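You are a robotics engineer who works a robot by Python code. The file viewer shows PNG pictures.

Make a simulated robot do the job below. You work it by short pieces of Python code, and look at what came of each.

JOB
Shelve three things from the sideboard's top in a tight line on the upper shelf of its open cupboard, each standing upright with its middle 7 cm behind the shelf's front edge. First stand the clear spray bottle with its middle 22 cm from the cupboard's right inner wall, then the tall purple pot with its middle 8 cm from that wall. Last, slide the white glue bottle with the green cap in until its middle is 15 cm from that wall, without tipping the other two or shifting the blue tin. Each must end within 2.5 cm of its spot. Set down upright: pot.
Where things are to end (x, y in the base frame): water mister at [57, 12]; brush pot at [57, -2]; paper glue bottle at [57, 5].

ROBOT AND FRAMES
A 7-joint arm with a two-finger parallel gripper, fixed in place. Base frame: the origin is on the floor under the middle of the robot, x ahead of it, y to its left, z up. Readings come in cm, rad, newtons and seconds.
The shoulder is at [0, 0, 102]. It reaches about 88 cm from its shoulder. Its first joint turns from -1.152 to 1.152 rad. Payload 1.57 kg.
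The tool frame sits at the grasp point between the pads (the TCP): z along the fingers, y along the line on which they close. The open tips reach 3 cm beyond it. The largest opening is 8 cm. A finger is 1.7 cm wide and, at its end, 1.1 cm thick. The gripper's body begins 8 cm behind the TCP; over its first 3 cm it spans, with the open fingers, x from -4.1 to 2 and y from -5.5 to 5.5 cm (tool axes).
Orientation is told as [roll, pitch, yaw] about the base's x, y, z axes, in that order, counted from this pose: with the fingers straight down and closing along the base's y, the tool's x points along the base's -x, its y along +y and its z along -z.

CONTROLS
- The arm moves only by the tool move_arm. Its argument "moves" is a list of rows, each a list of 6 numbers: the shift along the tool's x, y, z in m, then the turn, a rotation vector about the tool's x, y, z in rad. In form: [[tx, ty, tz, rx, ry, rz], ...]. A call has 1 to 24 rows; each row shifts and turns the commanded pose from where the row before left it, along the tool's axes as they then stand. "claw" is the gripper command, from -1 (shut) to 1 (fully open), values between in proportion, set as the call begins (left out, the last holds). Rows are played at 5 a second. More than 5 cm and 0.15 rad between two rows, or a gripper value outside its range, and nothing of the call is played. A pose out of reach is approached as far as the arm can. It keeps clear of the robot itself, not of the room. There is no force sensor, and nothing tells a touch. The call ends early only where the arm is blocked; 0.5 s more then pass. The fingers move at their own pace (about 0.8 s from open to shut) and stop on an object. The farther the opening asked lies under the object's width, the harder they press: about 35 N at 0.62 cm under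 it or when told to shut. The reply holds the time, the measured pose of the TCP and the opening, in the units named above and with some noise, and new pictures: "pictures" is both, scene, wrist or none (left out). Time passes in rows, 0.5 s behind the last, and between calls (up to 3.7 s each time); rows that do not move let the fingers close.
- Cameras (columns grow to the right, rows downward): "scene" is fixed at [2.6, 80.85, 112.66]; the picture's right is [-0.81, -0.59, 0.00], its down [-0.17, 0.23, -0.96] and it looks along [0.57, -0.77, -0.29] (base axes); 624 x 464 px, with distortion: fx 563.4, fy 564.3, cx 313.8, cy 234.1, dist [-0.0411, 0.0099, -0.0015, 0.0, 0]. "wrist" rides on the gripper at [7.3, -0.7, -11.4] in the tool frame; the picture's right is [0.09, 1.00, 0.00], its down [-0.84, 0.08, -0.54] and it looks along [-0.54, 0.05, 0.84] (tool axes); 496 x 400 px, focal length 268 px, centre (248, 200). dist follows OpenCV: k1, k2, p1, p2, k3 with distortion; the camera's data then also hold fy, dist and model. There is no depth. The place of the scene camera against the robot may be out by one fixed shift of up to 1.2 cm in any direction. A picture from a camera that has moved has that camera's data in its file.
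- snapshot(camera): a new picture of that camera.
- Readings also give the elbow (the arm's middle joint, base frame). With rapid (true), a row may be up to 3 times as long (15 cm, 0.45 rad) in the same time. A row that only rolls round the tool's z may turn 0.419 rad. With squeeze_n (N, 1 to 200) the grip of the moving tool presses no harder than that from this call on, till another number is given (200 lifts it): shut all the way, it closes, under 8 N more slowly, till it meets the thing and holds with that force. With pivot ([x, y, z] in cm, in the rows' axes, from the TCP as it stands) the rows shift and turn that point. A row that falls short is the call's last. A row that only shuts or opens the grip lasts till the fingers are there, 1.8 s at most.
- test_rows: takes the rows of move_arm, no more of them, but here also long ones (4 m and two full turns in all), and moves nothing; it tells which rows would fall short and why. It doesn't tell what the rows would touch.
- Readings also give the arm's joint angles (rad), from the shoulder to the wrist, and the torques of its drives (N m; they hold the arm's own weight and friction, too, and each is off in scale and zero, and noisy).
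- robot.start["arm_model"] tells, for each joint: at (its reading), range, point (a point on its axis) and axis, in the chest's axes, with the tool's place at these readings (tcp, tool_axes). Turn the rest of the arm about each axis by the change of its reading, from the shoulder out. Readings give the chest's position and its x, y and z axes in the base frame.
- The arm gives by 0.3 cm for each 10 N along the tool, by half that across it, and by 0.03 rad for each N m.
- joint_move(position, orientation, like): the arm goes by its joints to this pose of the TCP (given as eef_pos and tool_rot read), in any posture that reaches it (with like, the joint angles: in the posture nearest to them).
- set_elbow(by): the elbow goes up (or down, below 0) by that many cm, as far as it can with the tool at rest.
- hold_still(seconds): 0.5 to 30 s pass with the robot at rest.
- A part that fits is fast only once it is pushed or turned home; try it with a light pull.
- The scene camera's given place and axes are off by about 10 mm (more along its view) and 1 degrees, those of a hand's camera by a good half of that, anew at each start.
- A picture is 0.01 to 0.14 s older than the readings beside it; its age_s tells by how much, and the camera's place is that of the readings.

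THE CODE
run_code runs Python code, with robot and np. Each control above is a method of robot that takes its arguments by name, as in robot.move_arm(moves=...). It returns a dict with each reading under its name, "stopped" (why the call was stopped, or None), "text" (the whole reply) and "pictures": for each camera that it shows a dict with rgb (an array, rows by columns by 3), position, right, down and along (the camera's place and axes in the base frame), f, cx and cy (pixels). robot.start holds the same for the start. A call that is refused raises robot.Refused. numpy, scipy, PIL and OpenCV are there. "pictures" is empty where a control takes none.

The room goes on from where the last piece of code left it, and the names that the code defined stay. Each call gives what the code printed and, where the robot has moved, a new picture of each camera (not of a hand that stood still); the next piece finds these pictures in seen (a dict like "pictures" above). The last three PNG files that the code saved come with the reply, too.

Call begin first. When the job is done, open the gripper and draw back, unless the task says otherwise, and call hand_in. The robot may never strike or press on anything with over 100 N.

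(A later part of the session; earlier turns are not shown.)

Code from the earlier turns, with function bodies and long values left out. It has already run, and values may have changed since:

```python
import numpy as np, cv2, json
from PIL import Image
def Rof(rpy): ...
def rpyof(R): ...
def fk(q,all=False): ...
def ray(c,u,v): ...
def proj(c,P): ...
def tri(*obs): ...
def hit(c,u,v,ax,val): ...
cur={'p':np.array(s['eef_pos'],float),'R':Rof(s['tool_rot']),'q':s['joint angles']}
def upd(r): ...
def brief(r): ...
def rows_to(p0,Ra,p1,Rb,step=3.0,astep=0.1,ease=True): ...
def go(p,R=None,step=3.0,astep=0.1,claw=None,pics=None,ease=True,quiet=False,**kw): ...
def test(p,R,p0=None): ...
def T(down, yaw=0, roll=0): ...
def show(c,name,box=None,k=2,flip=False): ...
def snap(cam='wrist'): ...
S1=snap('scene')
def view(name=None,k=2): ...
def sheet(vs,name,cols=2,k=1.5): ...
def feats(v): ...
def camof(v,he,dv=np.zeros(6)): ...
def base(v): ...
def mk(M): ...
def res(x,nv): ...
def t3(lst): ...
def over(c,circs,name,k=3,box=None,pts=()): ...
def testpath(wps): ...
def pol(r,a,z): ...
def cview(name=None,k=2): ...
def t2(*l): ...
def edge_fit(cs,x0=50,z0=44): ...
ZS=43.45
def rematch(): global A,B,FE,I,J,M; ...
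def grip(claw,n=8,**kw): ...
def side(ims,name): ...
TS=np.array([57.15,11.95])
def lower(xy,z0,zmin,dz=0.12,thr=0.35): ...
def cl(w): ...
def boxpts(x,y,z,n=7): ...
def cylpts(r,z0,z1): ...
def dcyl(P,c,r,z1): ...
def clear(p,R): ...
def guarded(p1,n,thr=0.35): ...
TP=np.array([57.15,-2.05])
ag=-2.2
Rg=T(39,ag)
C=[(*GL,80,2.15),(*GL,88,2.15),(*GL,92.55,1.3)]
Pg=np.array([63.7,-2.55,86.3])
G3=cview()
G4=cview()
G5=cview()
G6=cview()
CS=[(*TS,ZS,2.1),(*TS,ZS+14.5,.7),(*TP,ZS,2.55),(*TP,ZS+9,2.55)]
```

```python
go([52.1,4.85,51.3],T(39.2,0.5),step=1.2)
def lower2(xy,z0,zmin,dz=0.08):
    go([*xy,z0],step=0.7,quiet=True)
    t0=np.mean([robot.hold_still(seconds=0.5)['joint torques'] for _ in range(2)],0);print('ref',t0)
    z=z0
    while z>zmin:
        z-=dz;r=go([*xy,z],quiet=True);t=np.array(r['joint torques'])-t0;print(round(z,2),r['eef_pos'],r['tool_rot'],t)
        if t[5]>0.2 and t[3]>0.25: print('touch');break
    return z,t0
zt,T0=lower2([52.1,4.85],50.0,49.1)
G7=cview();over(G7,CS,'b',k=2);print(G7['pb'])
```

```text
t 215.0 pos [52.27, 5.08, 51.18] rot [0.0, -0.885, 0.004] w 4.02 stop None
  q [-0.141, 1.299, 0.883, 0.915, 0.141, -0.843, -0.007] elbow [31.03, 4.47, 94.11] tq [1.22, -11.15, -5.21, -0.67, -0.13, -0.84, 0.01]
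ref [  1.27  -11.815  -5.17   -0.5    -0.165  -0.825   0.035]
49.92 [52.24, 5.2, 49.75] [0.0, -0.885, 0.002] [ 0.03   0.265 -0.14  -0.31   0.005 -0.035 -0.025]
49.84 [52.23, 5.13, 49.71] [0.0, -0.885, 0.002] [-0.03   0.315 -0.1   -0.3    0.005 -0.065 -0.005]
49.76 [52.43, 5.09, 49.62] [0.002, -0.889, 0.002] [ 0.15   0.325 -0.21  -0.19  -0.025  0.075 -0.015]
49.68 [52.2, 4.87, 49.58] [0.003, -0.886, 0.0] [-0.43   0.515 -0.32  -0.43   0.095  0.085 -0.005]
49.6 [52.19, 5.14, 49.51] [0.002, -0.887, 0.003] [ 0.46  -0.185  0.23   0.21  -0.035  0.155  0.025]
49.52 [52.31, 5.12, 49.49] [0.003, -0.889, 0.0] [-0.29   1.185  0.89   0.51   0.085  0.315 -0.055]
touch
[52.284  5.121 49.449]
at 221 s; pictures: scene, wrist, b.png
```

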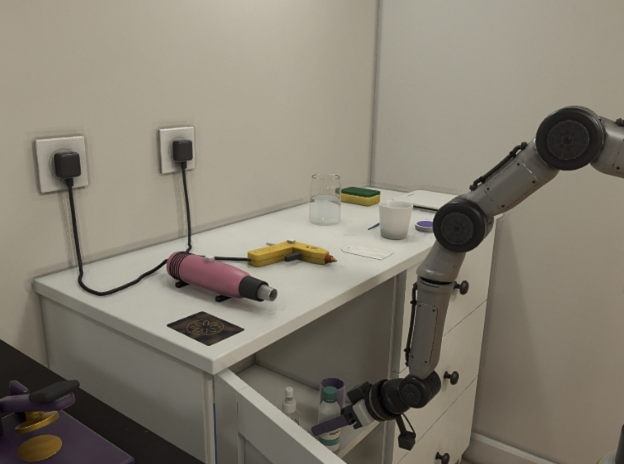

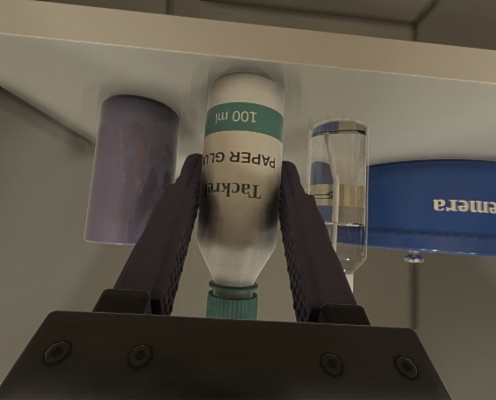

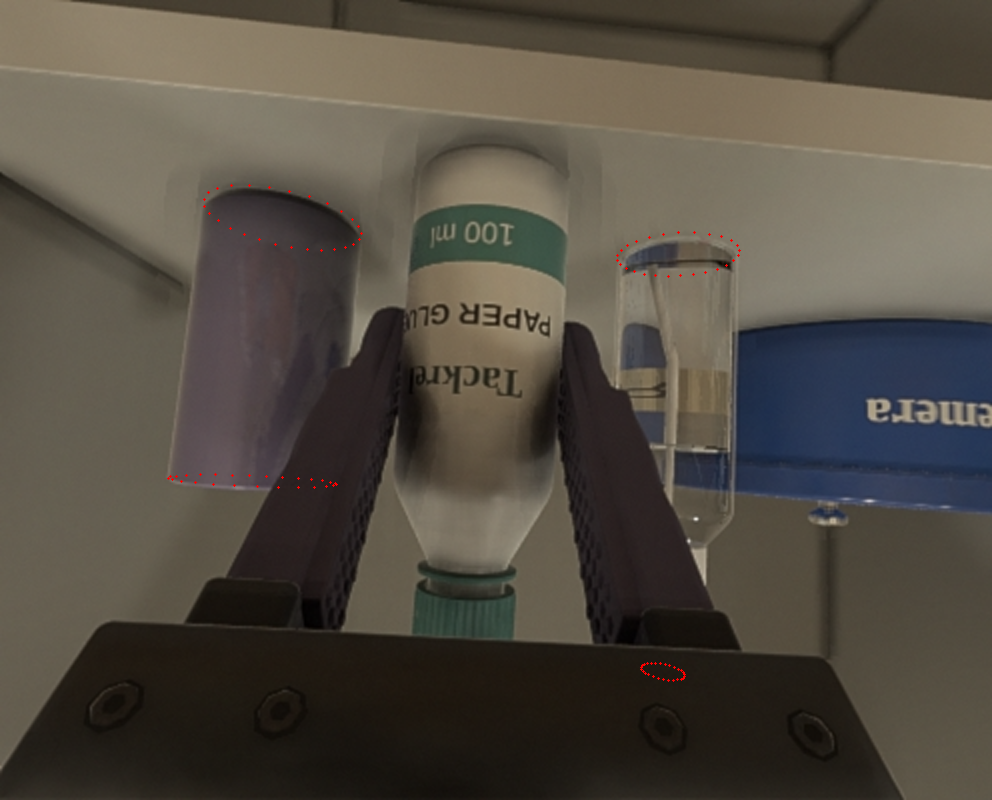

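```python
z=49.54
for x in np.linspace(52.1,56.45,7)[1:]:
    r=go([x,4.85,z],step=0.25,quiet=True);t=np.array(r['joint torques'])-T0;print(round(x,2),round(z,2),r['eef_pos'],r['tool_rot'],t)
    if t[5]>0.6: z+=0.06
    elif t[5]<0.05: z-=0.04
    if abs(t[4])>0.45 or abs(t[5])>1.5: print('side load');break
G8=cview();over(G8,CS,'b',k=2);print(G8['pb'])
```

```text
52.82 49.54 [52.74, 5.07, 49.47] [0.0, -0.89, 0.002] [ 0.1    1.995  1.43   0.66  -0.075  0.765  0.045]
53.55 49.6 [53.7, 5.08, 49.5] [0.0, -0.89, 0.0] [-0.42   1.565  0.97   0.58   0.045  0.465 -0.055]
54.28 49.6 [54.48, 5.1, 49.47] [0.001, -0.888, 0.001] [-0.42   1.565  0.64   0.31   0.045  0.585 -0.045]
55.0 49.6 [55.08, 5.01, 49.47] [0.005, -0.887, 0.001] [ 0.35   0.535 -0.04  -0.21  -0.035  0.235  0.035]
55.72 49.6 [55.83, 5.05, 49.49] [0.003, -0.889, 0.0] [-0.53   0.445 -0.44  -0.66   0.075  0.285 -0.065]
56.45 49.6 [56.67, 5.05, 49.52] [0.003, -0.886, 0.0] [ 0.3    0.445 -0.28  -0.46  -0.065  0.235  0.015]
[56.681  5.102 49.555]
at 230 s; pictures: scene, wrist, b.png
```

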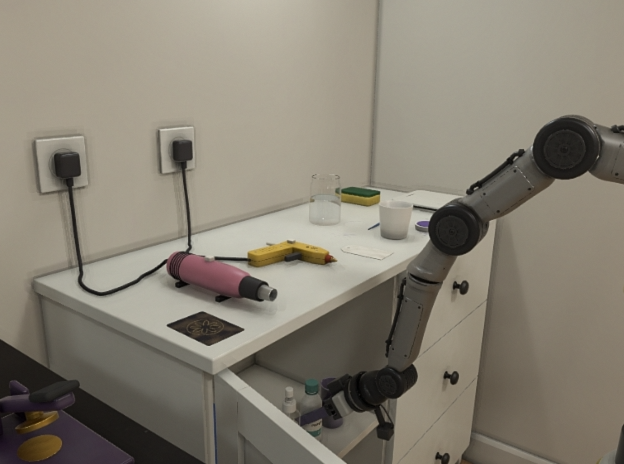

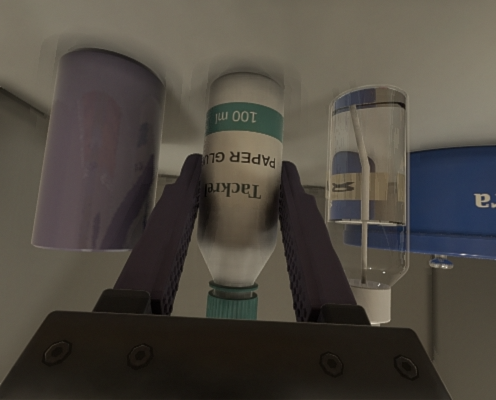

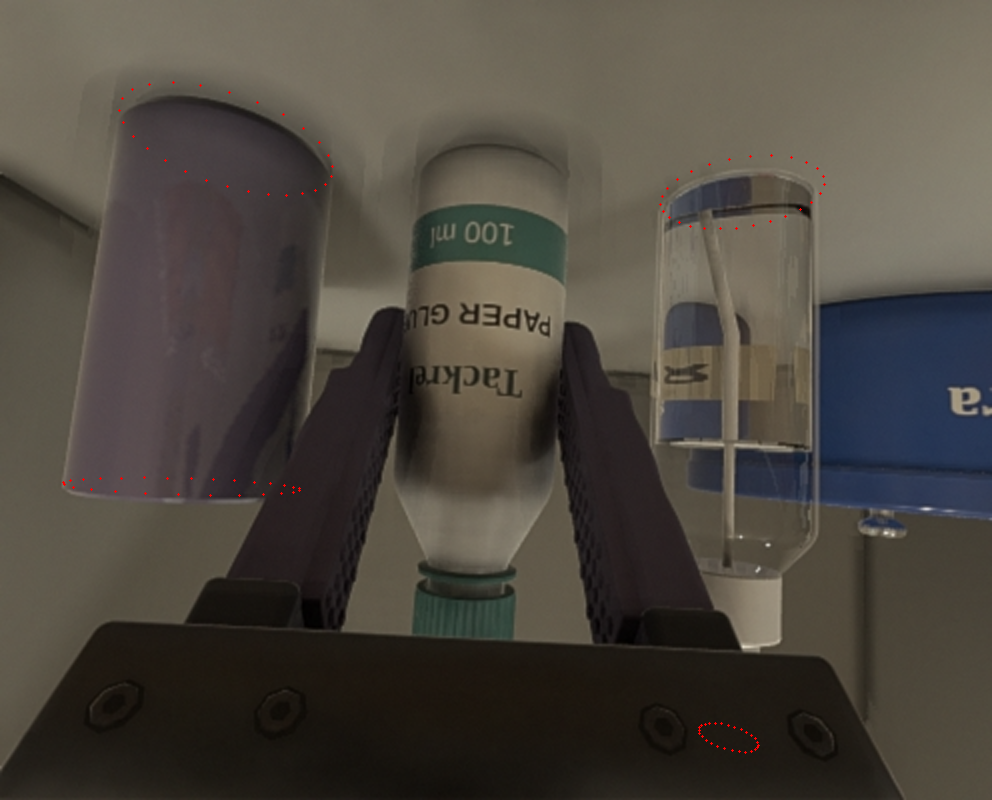

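```python
r=go([56.45,4.85,49.54],quiet=True);print(r['eef_pos'],np.array(r['joint torques'])-T0)
grip(cl(4.95),6);G9=cview();over(G9,CS,'b',k=2)
```

```text
[56.72, 5.05, 49.52] [-0.14   0.685  0.49   0.03   0.015  0.375 -0.015]
t 232.4 pos [56.59, 5.06, 49.31] rot [0.002, -0.89, 0.001] w 4.92 stop None
  q [-0.127, 1.442, 0.747, 0.771, 0.147, -0.71, -0.031] elbow [31.57, 3.9, 91.35] tq [1.07, -11.9, -5.41, -0.89, -0.17, -0.67, 0.03]
at 233 s; pictures: scene, wrist, b.png
```

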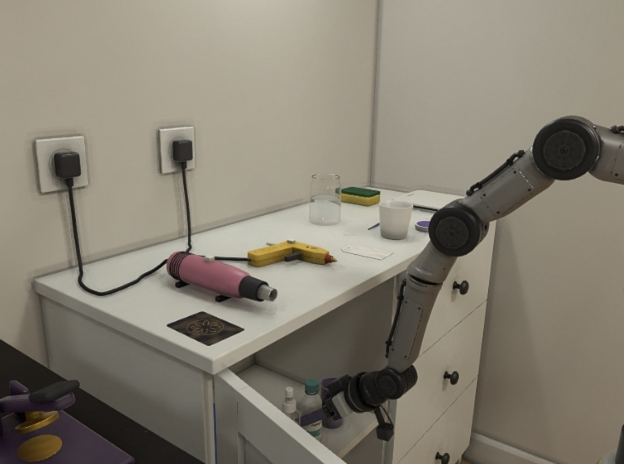

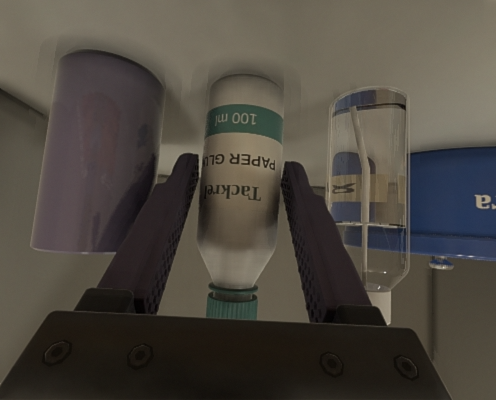

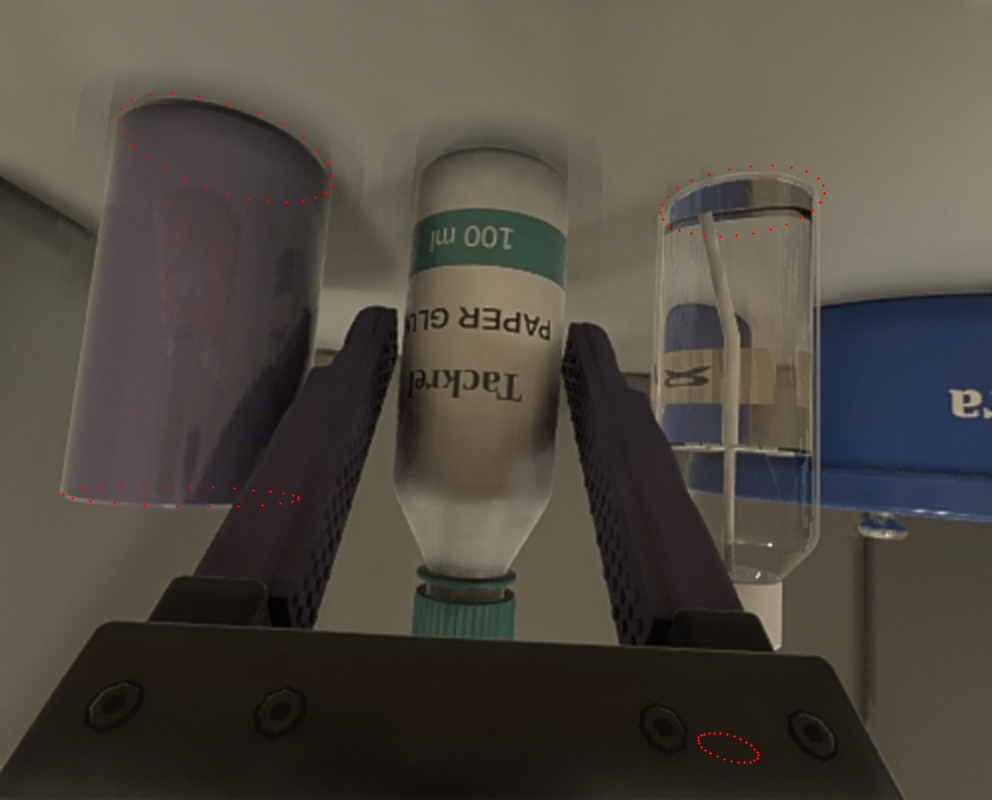

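```python
go(cur['p']-cur['R'][:,2]*8,step=0.7)
go([41,5,58],T(42,2),step=2,quiet=True);grip(1,4);F1=cview()
go([38,9,66],T(52,10),step=2);F2=cview()
TG=np.array([57.15,5.0]);CF=CS+[(*TG,ZS,2.05),(*TG,ZS+12.55,1.3)]
over(F1,CF,'f1',k=3,box=(100,30,460,300),pts=[(71.33,27.48,53.55)]);over(F2,CF,'f2',k=3,box=(60,0,420,270),pts=[(71.33,27.48,53.55)])
SF=snap('scene');Image.fromarray(np.vstack([cv2.resize(x['rgb'][150:350,20:510],None,fx=2.4,fy=2.4,interpolation=cv2.INTER_CUBIC) for x in (S1,SF)])).save('cmp.png')
```

```text
t 236.3 pos [50.27, 5.11, 54.4] rot [0.004, -0.89, 0.001] w 4.92 stop None
  q [-0.15, 1.155, 0.965, 1.038, 0.145, -0.908, 0.005] elbow [30.81, 4.46, 97.42] tq [0.94, -10.96, -4.91, 0.16, -0.08, -0.66, 0.03]
t 239.7 pos [41.25, 5.28, 57.68] rot [-0.007, -0.836, 0.038] w 7.99 stop None
  q [-0.192, 0.953, 1.117, 1.332, 0.136, -1.096, 0.042] elbow [29.2, 6.04, 101.31] tq [1.3, -9.34, -4.0, 1.14, -0.12, -0.64, 0.03]
t 242.2 pos [38.26, 9.39, 65.74] rot [0.003, -0.667, 0.168] w 7.99 stop None
  q [-0.276, 0.609, 1.079, 1.655, 0.082, -0.866, 0.031] elbow [27.35, 7.97, 112.18] tq [1.05, -8.76, -4.7, 0.99, -0.11, -0.53, 0.06]
at 243 s; pictures: scene, wrist, f1.png, f2.png, cmp.png
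```

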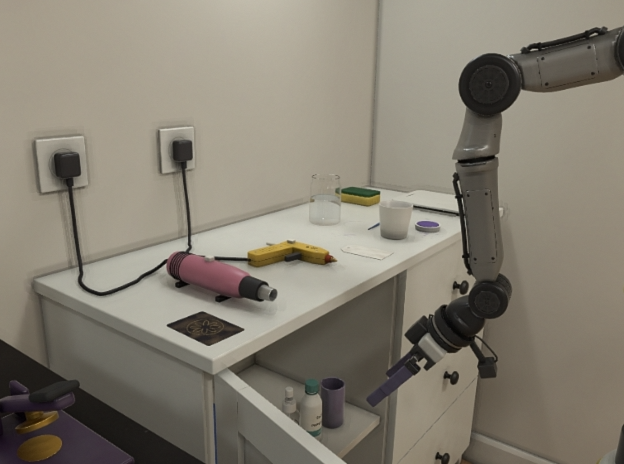

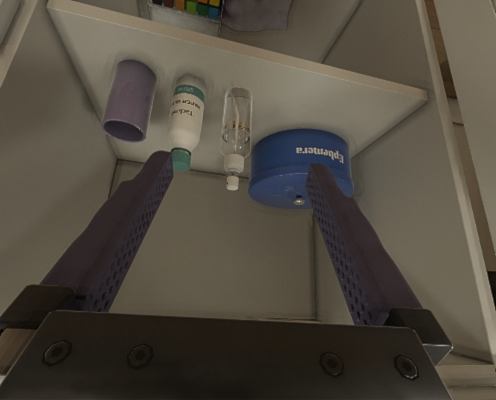

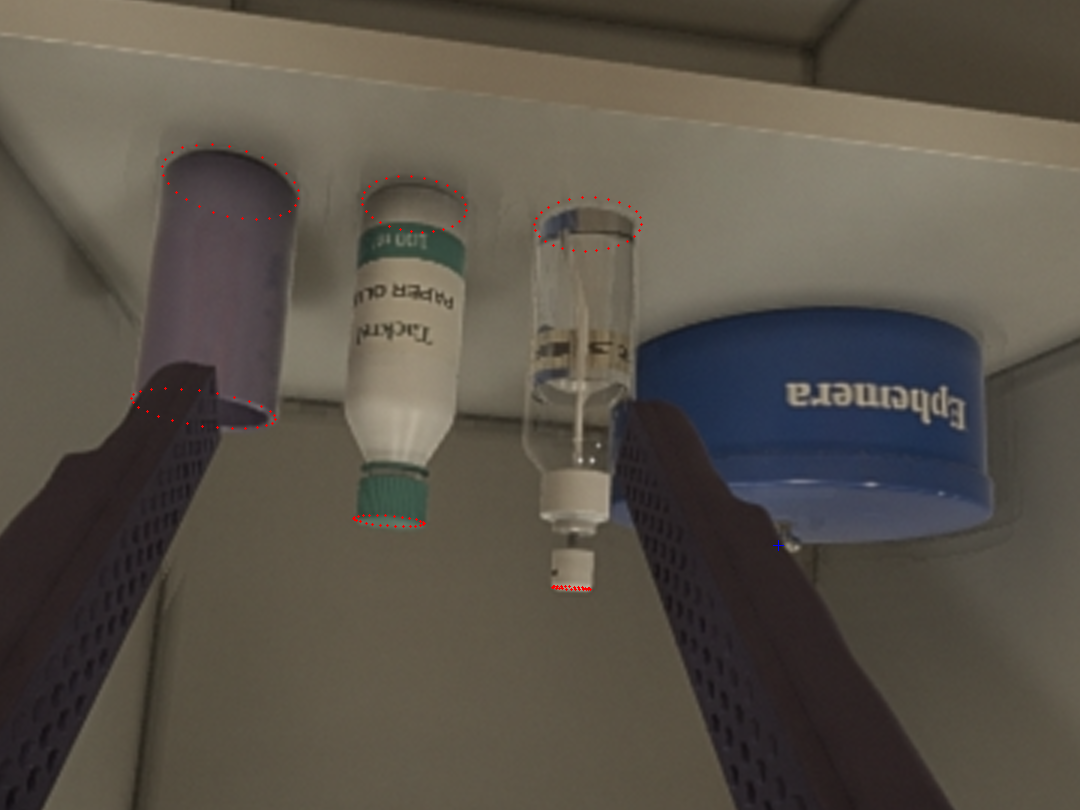

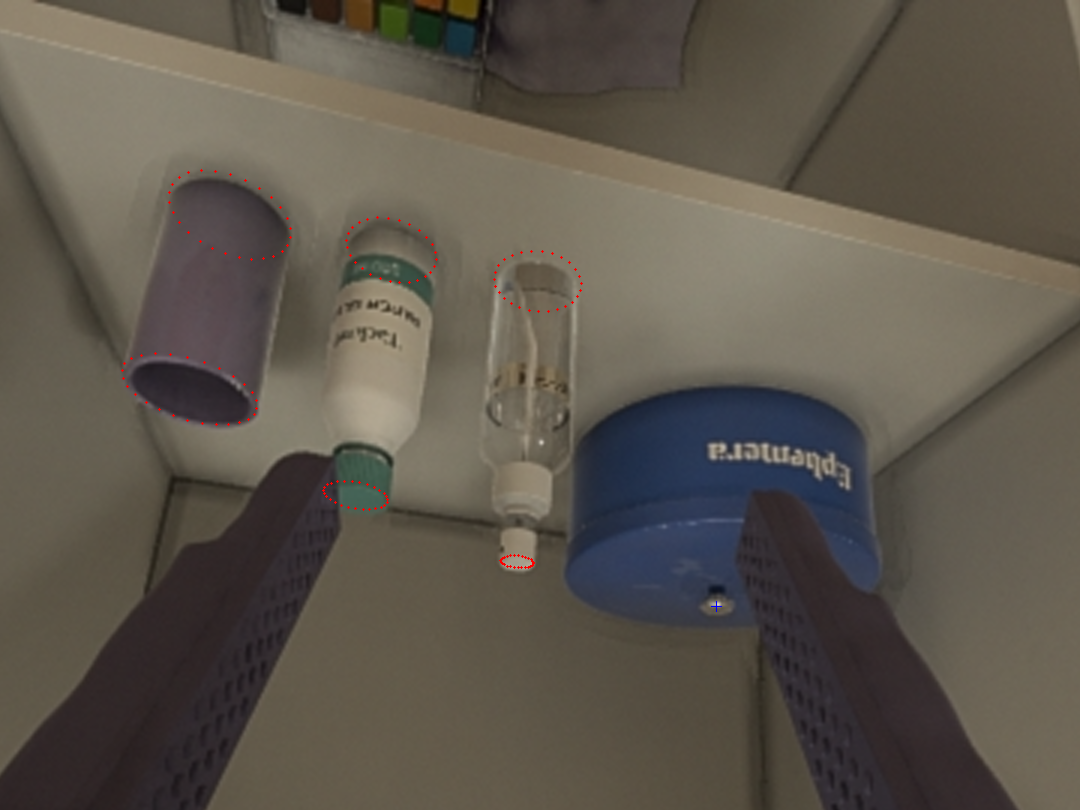

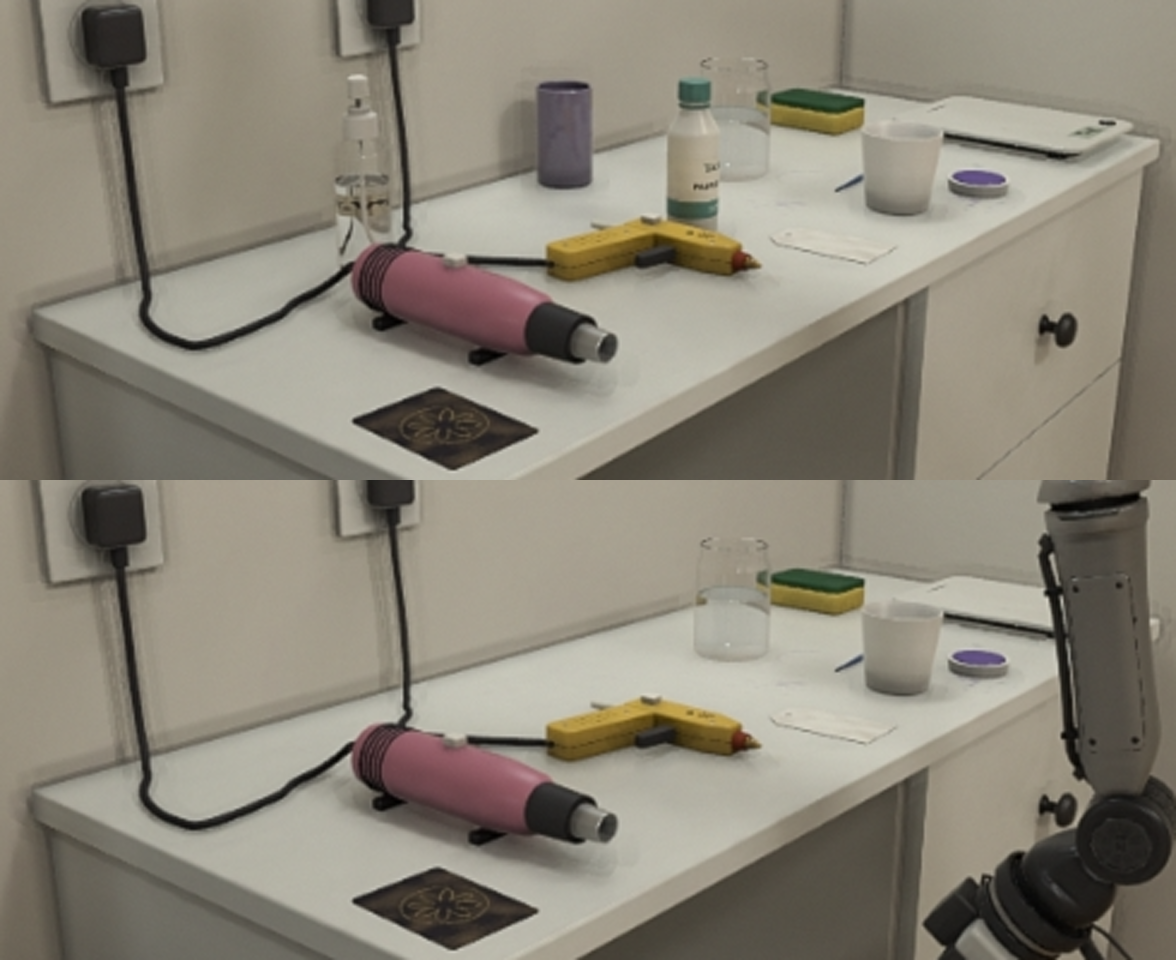

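Request:
hand_in()

```text
Handed in.
```

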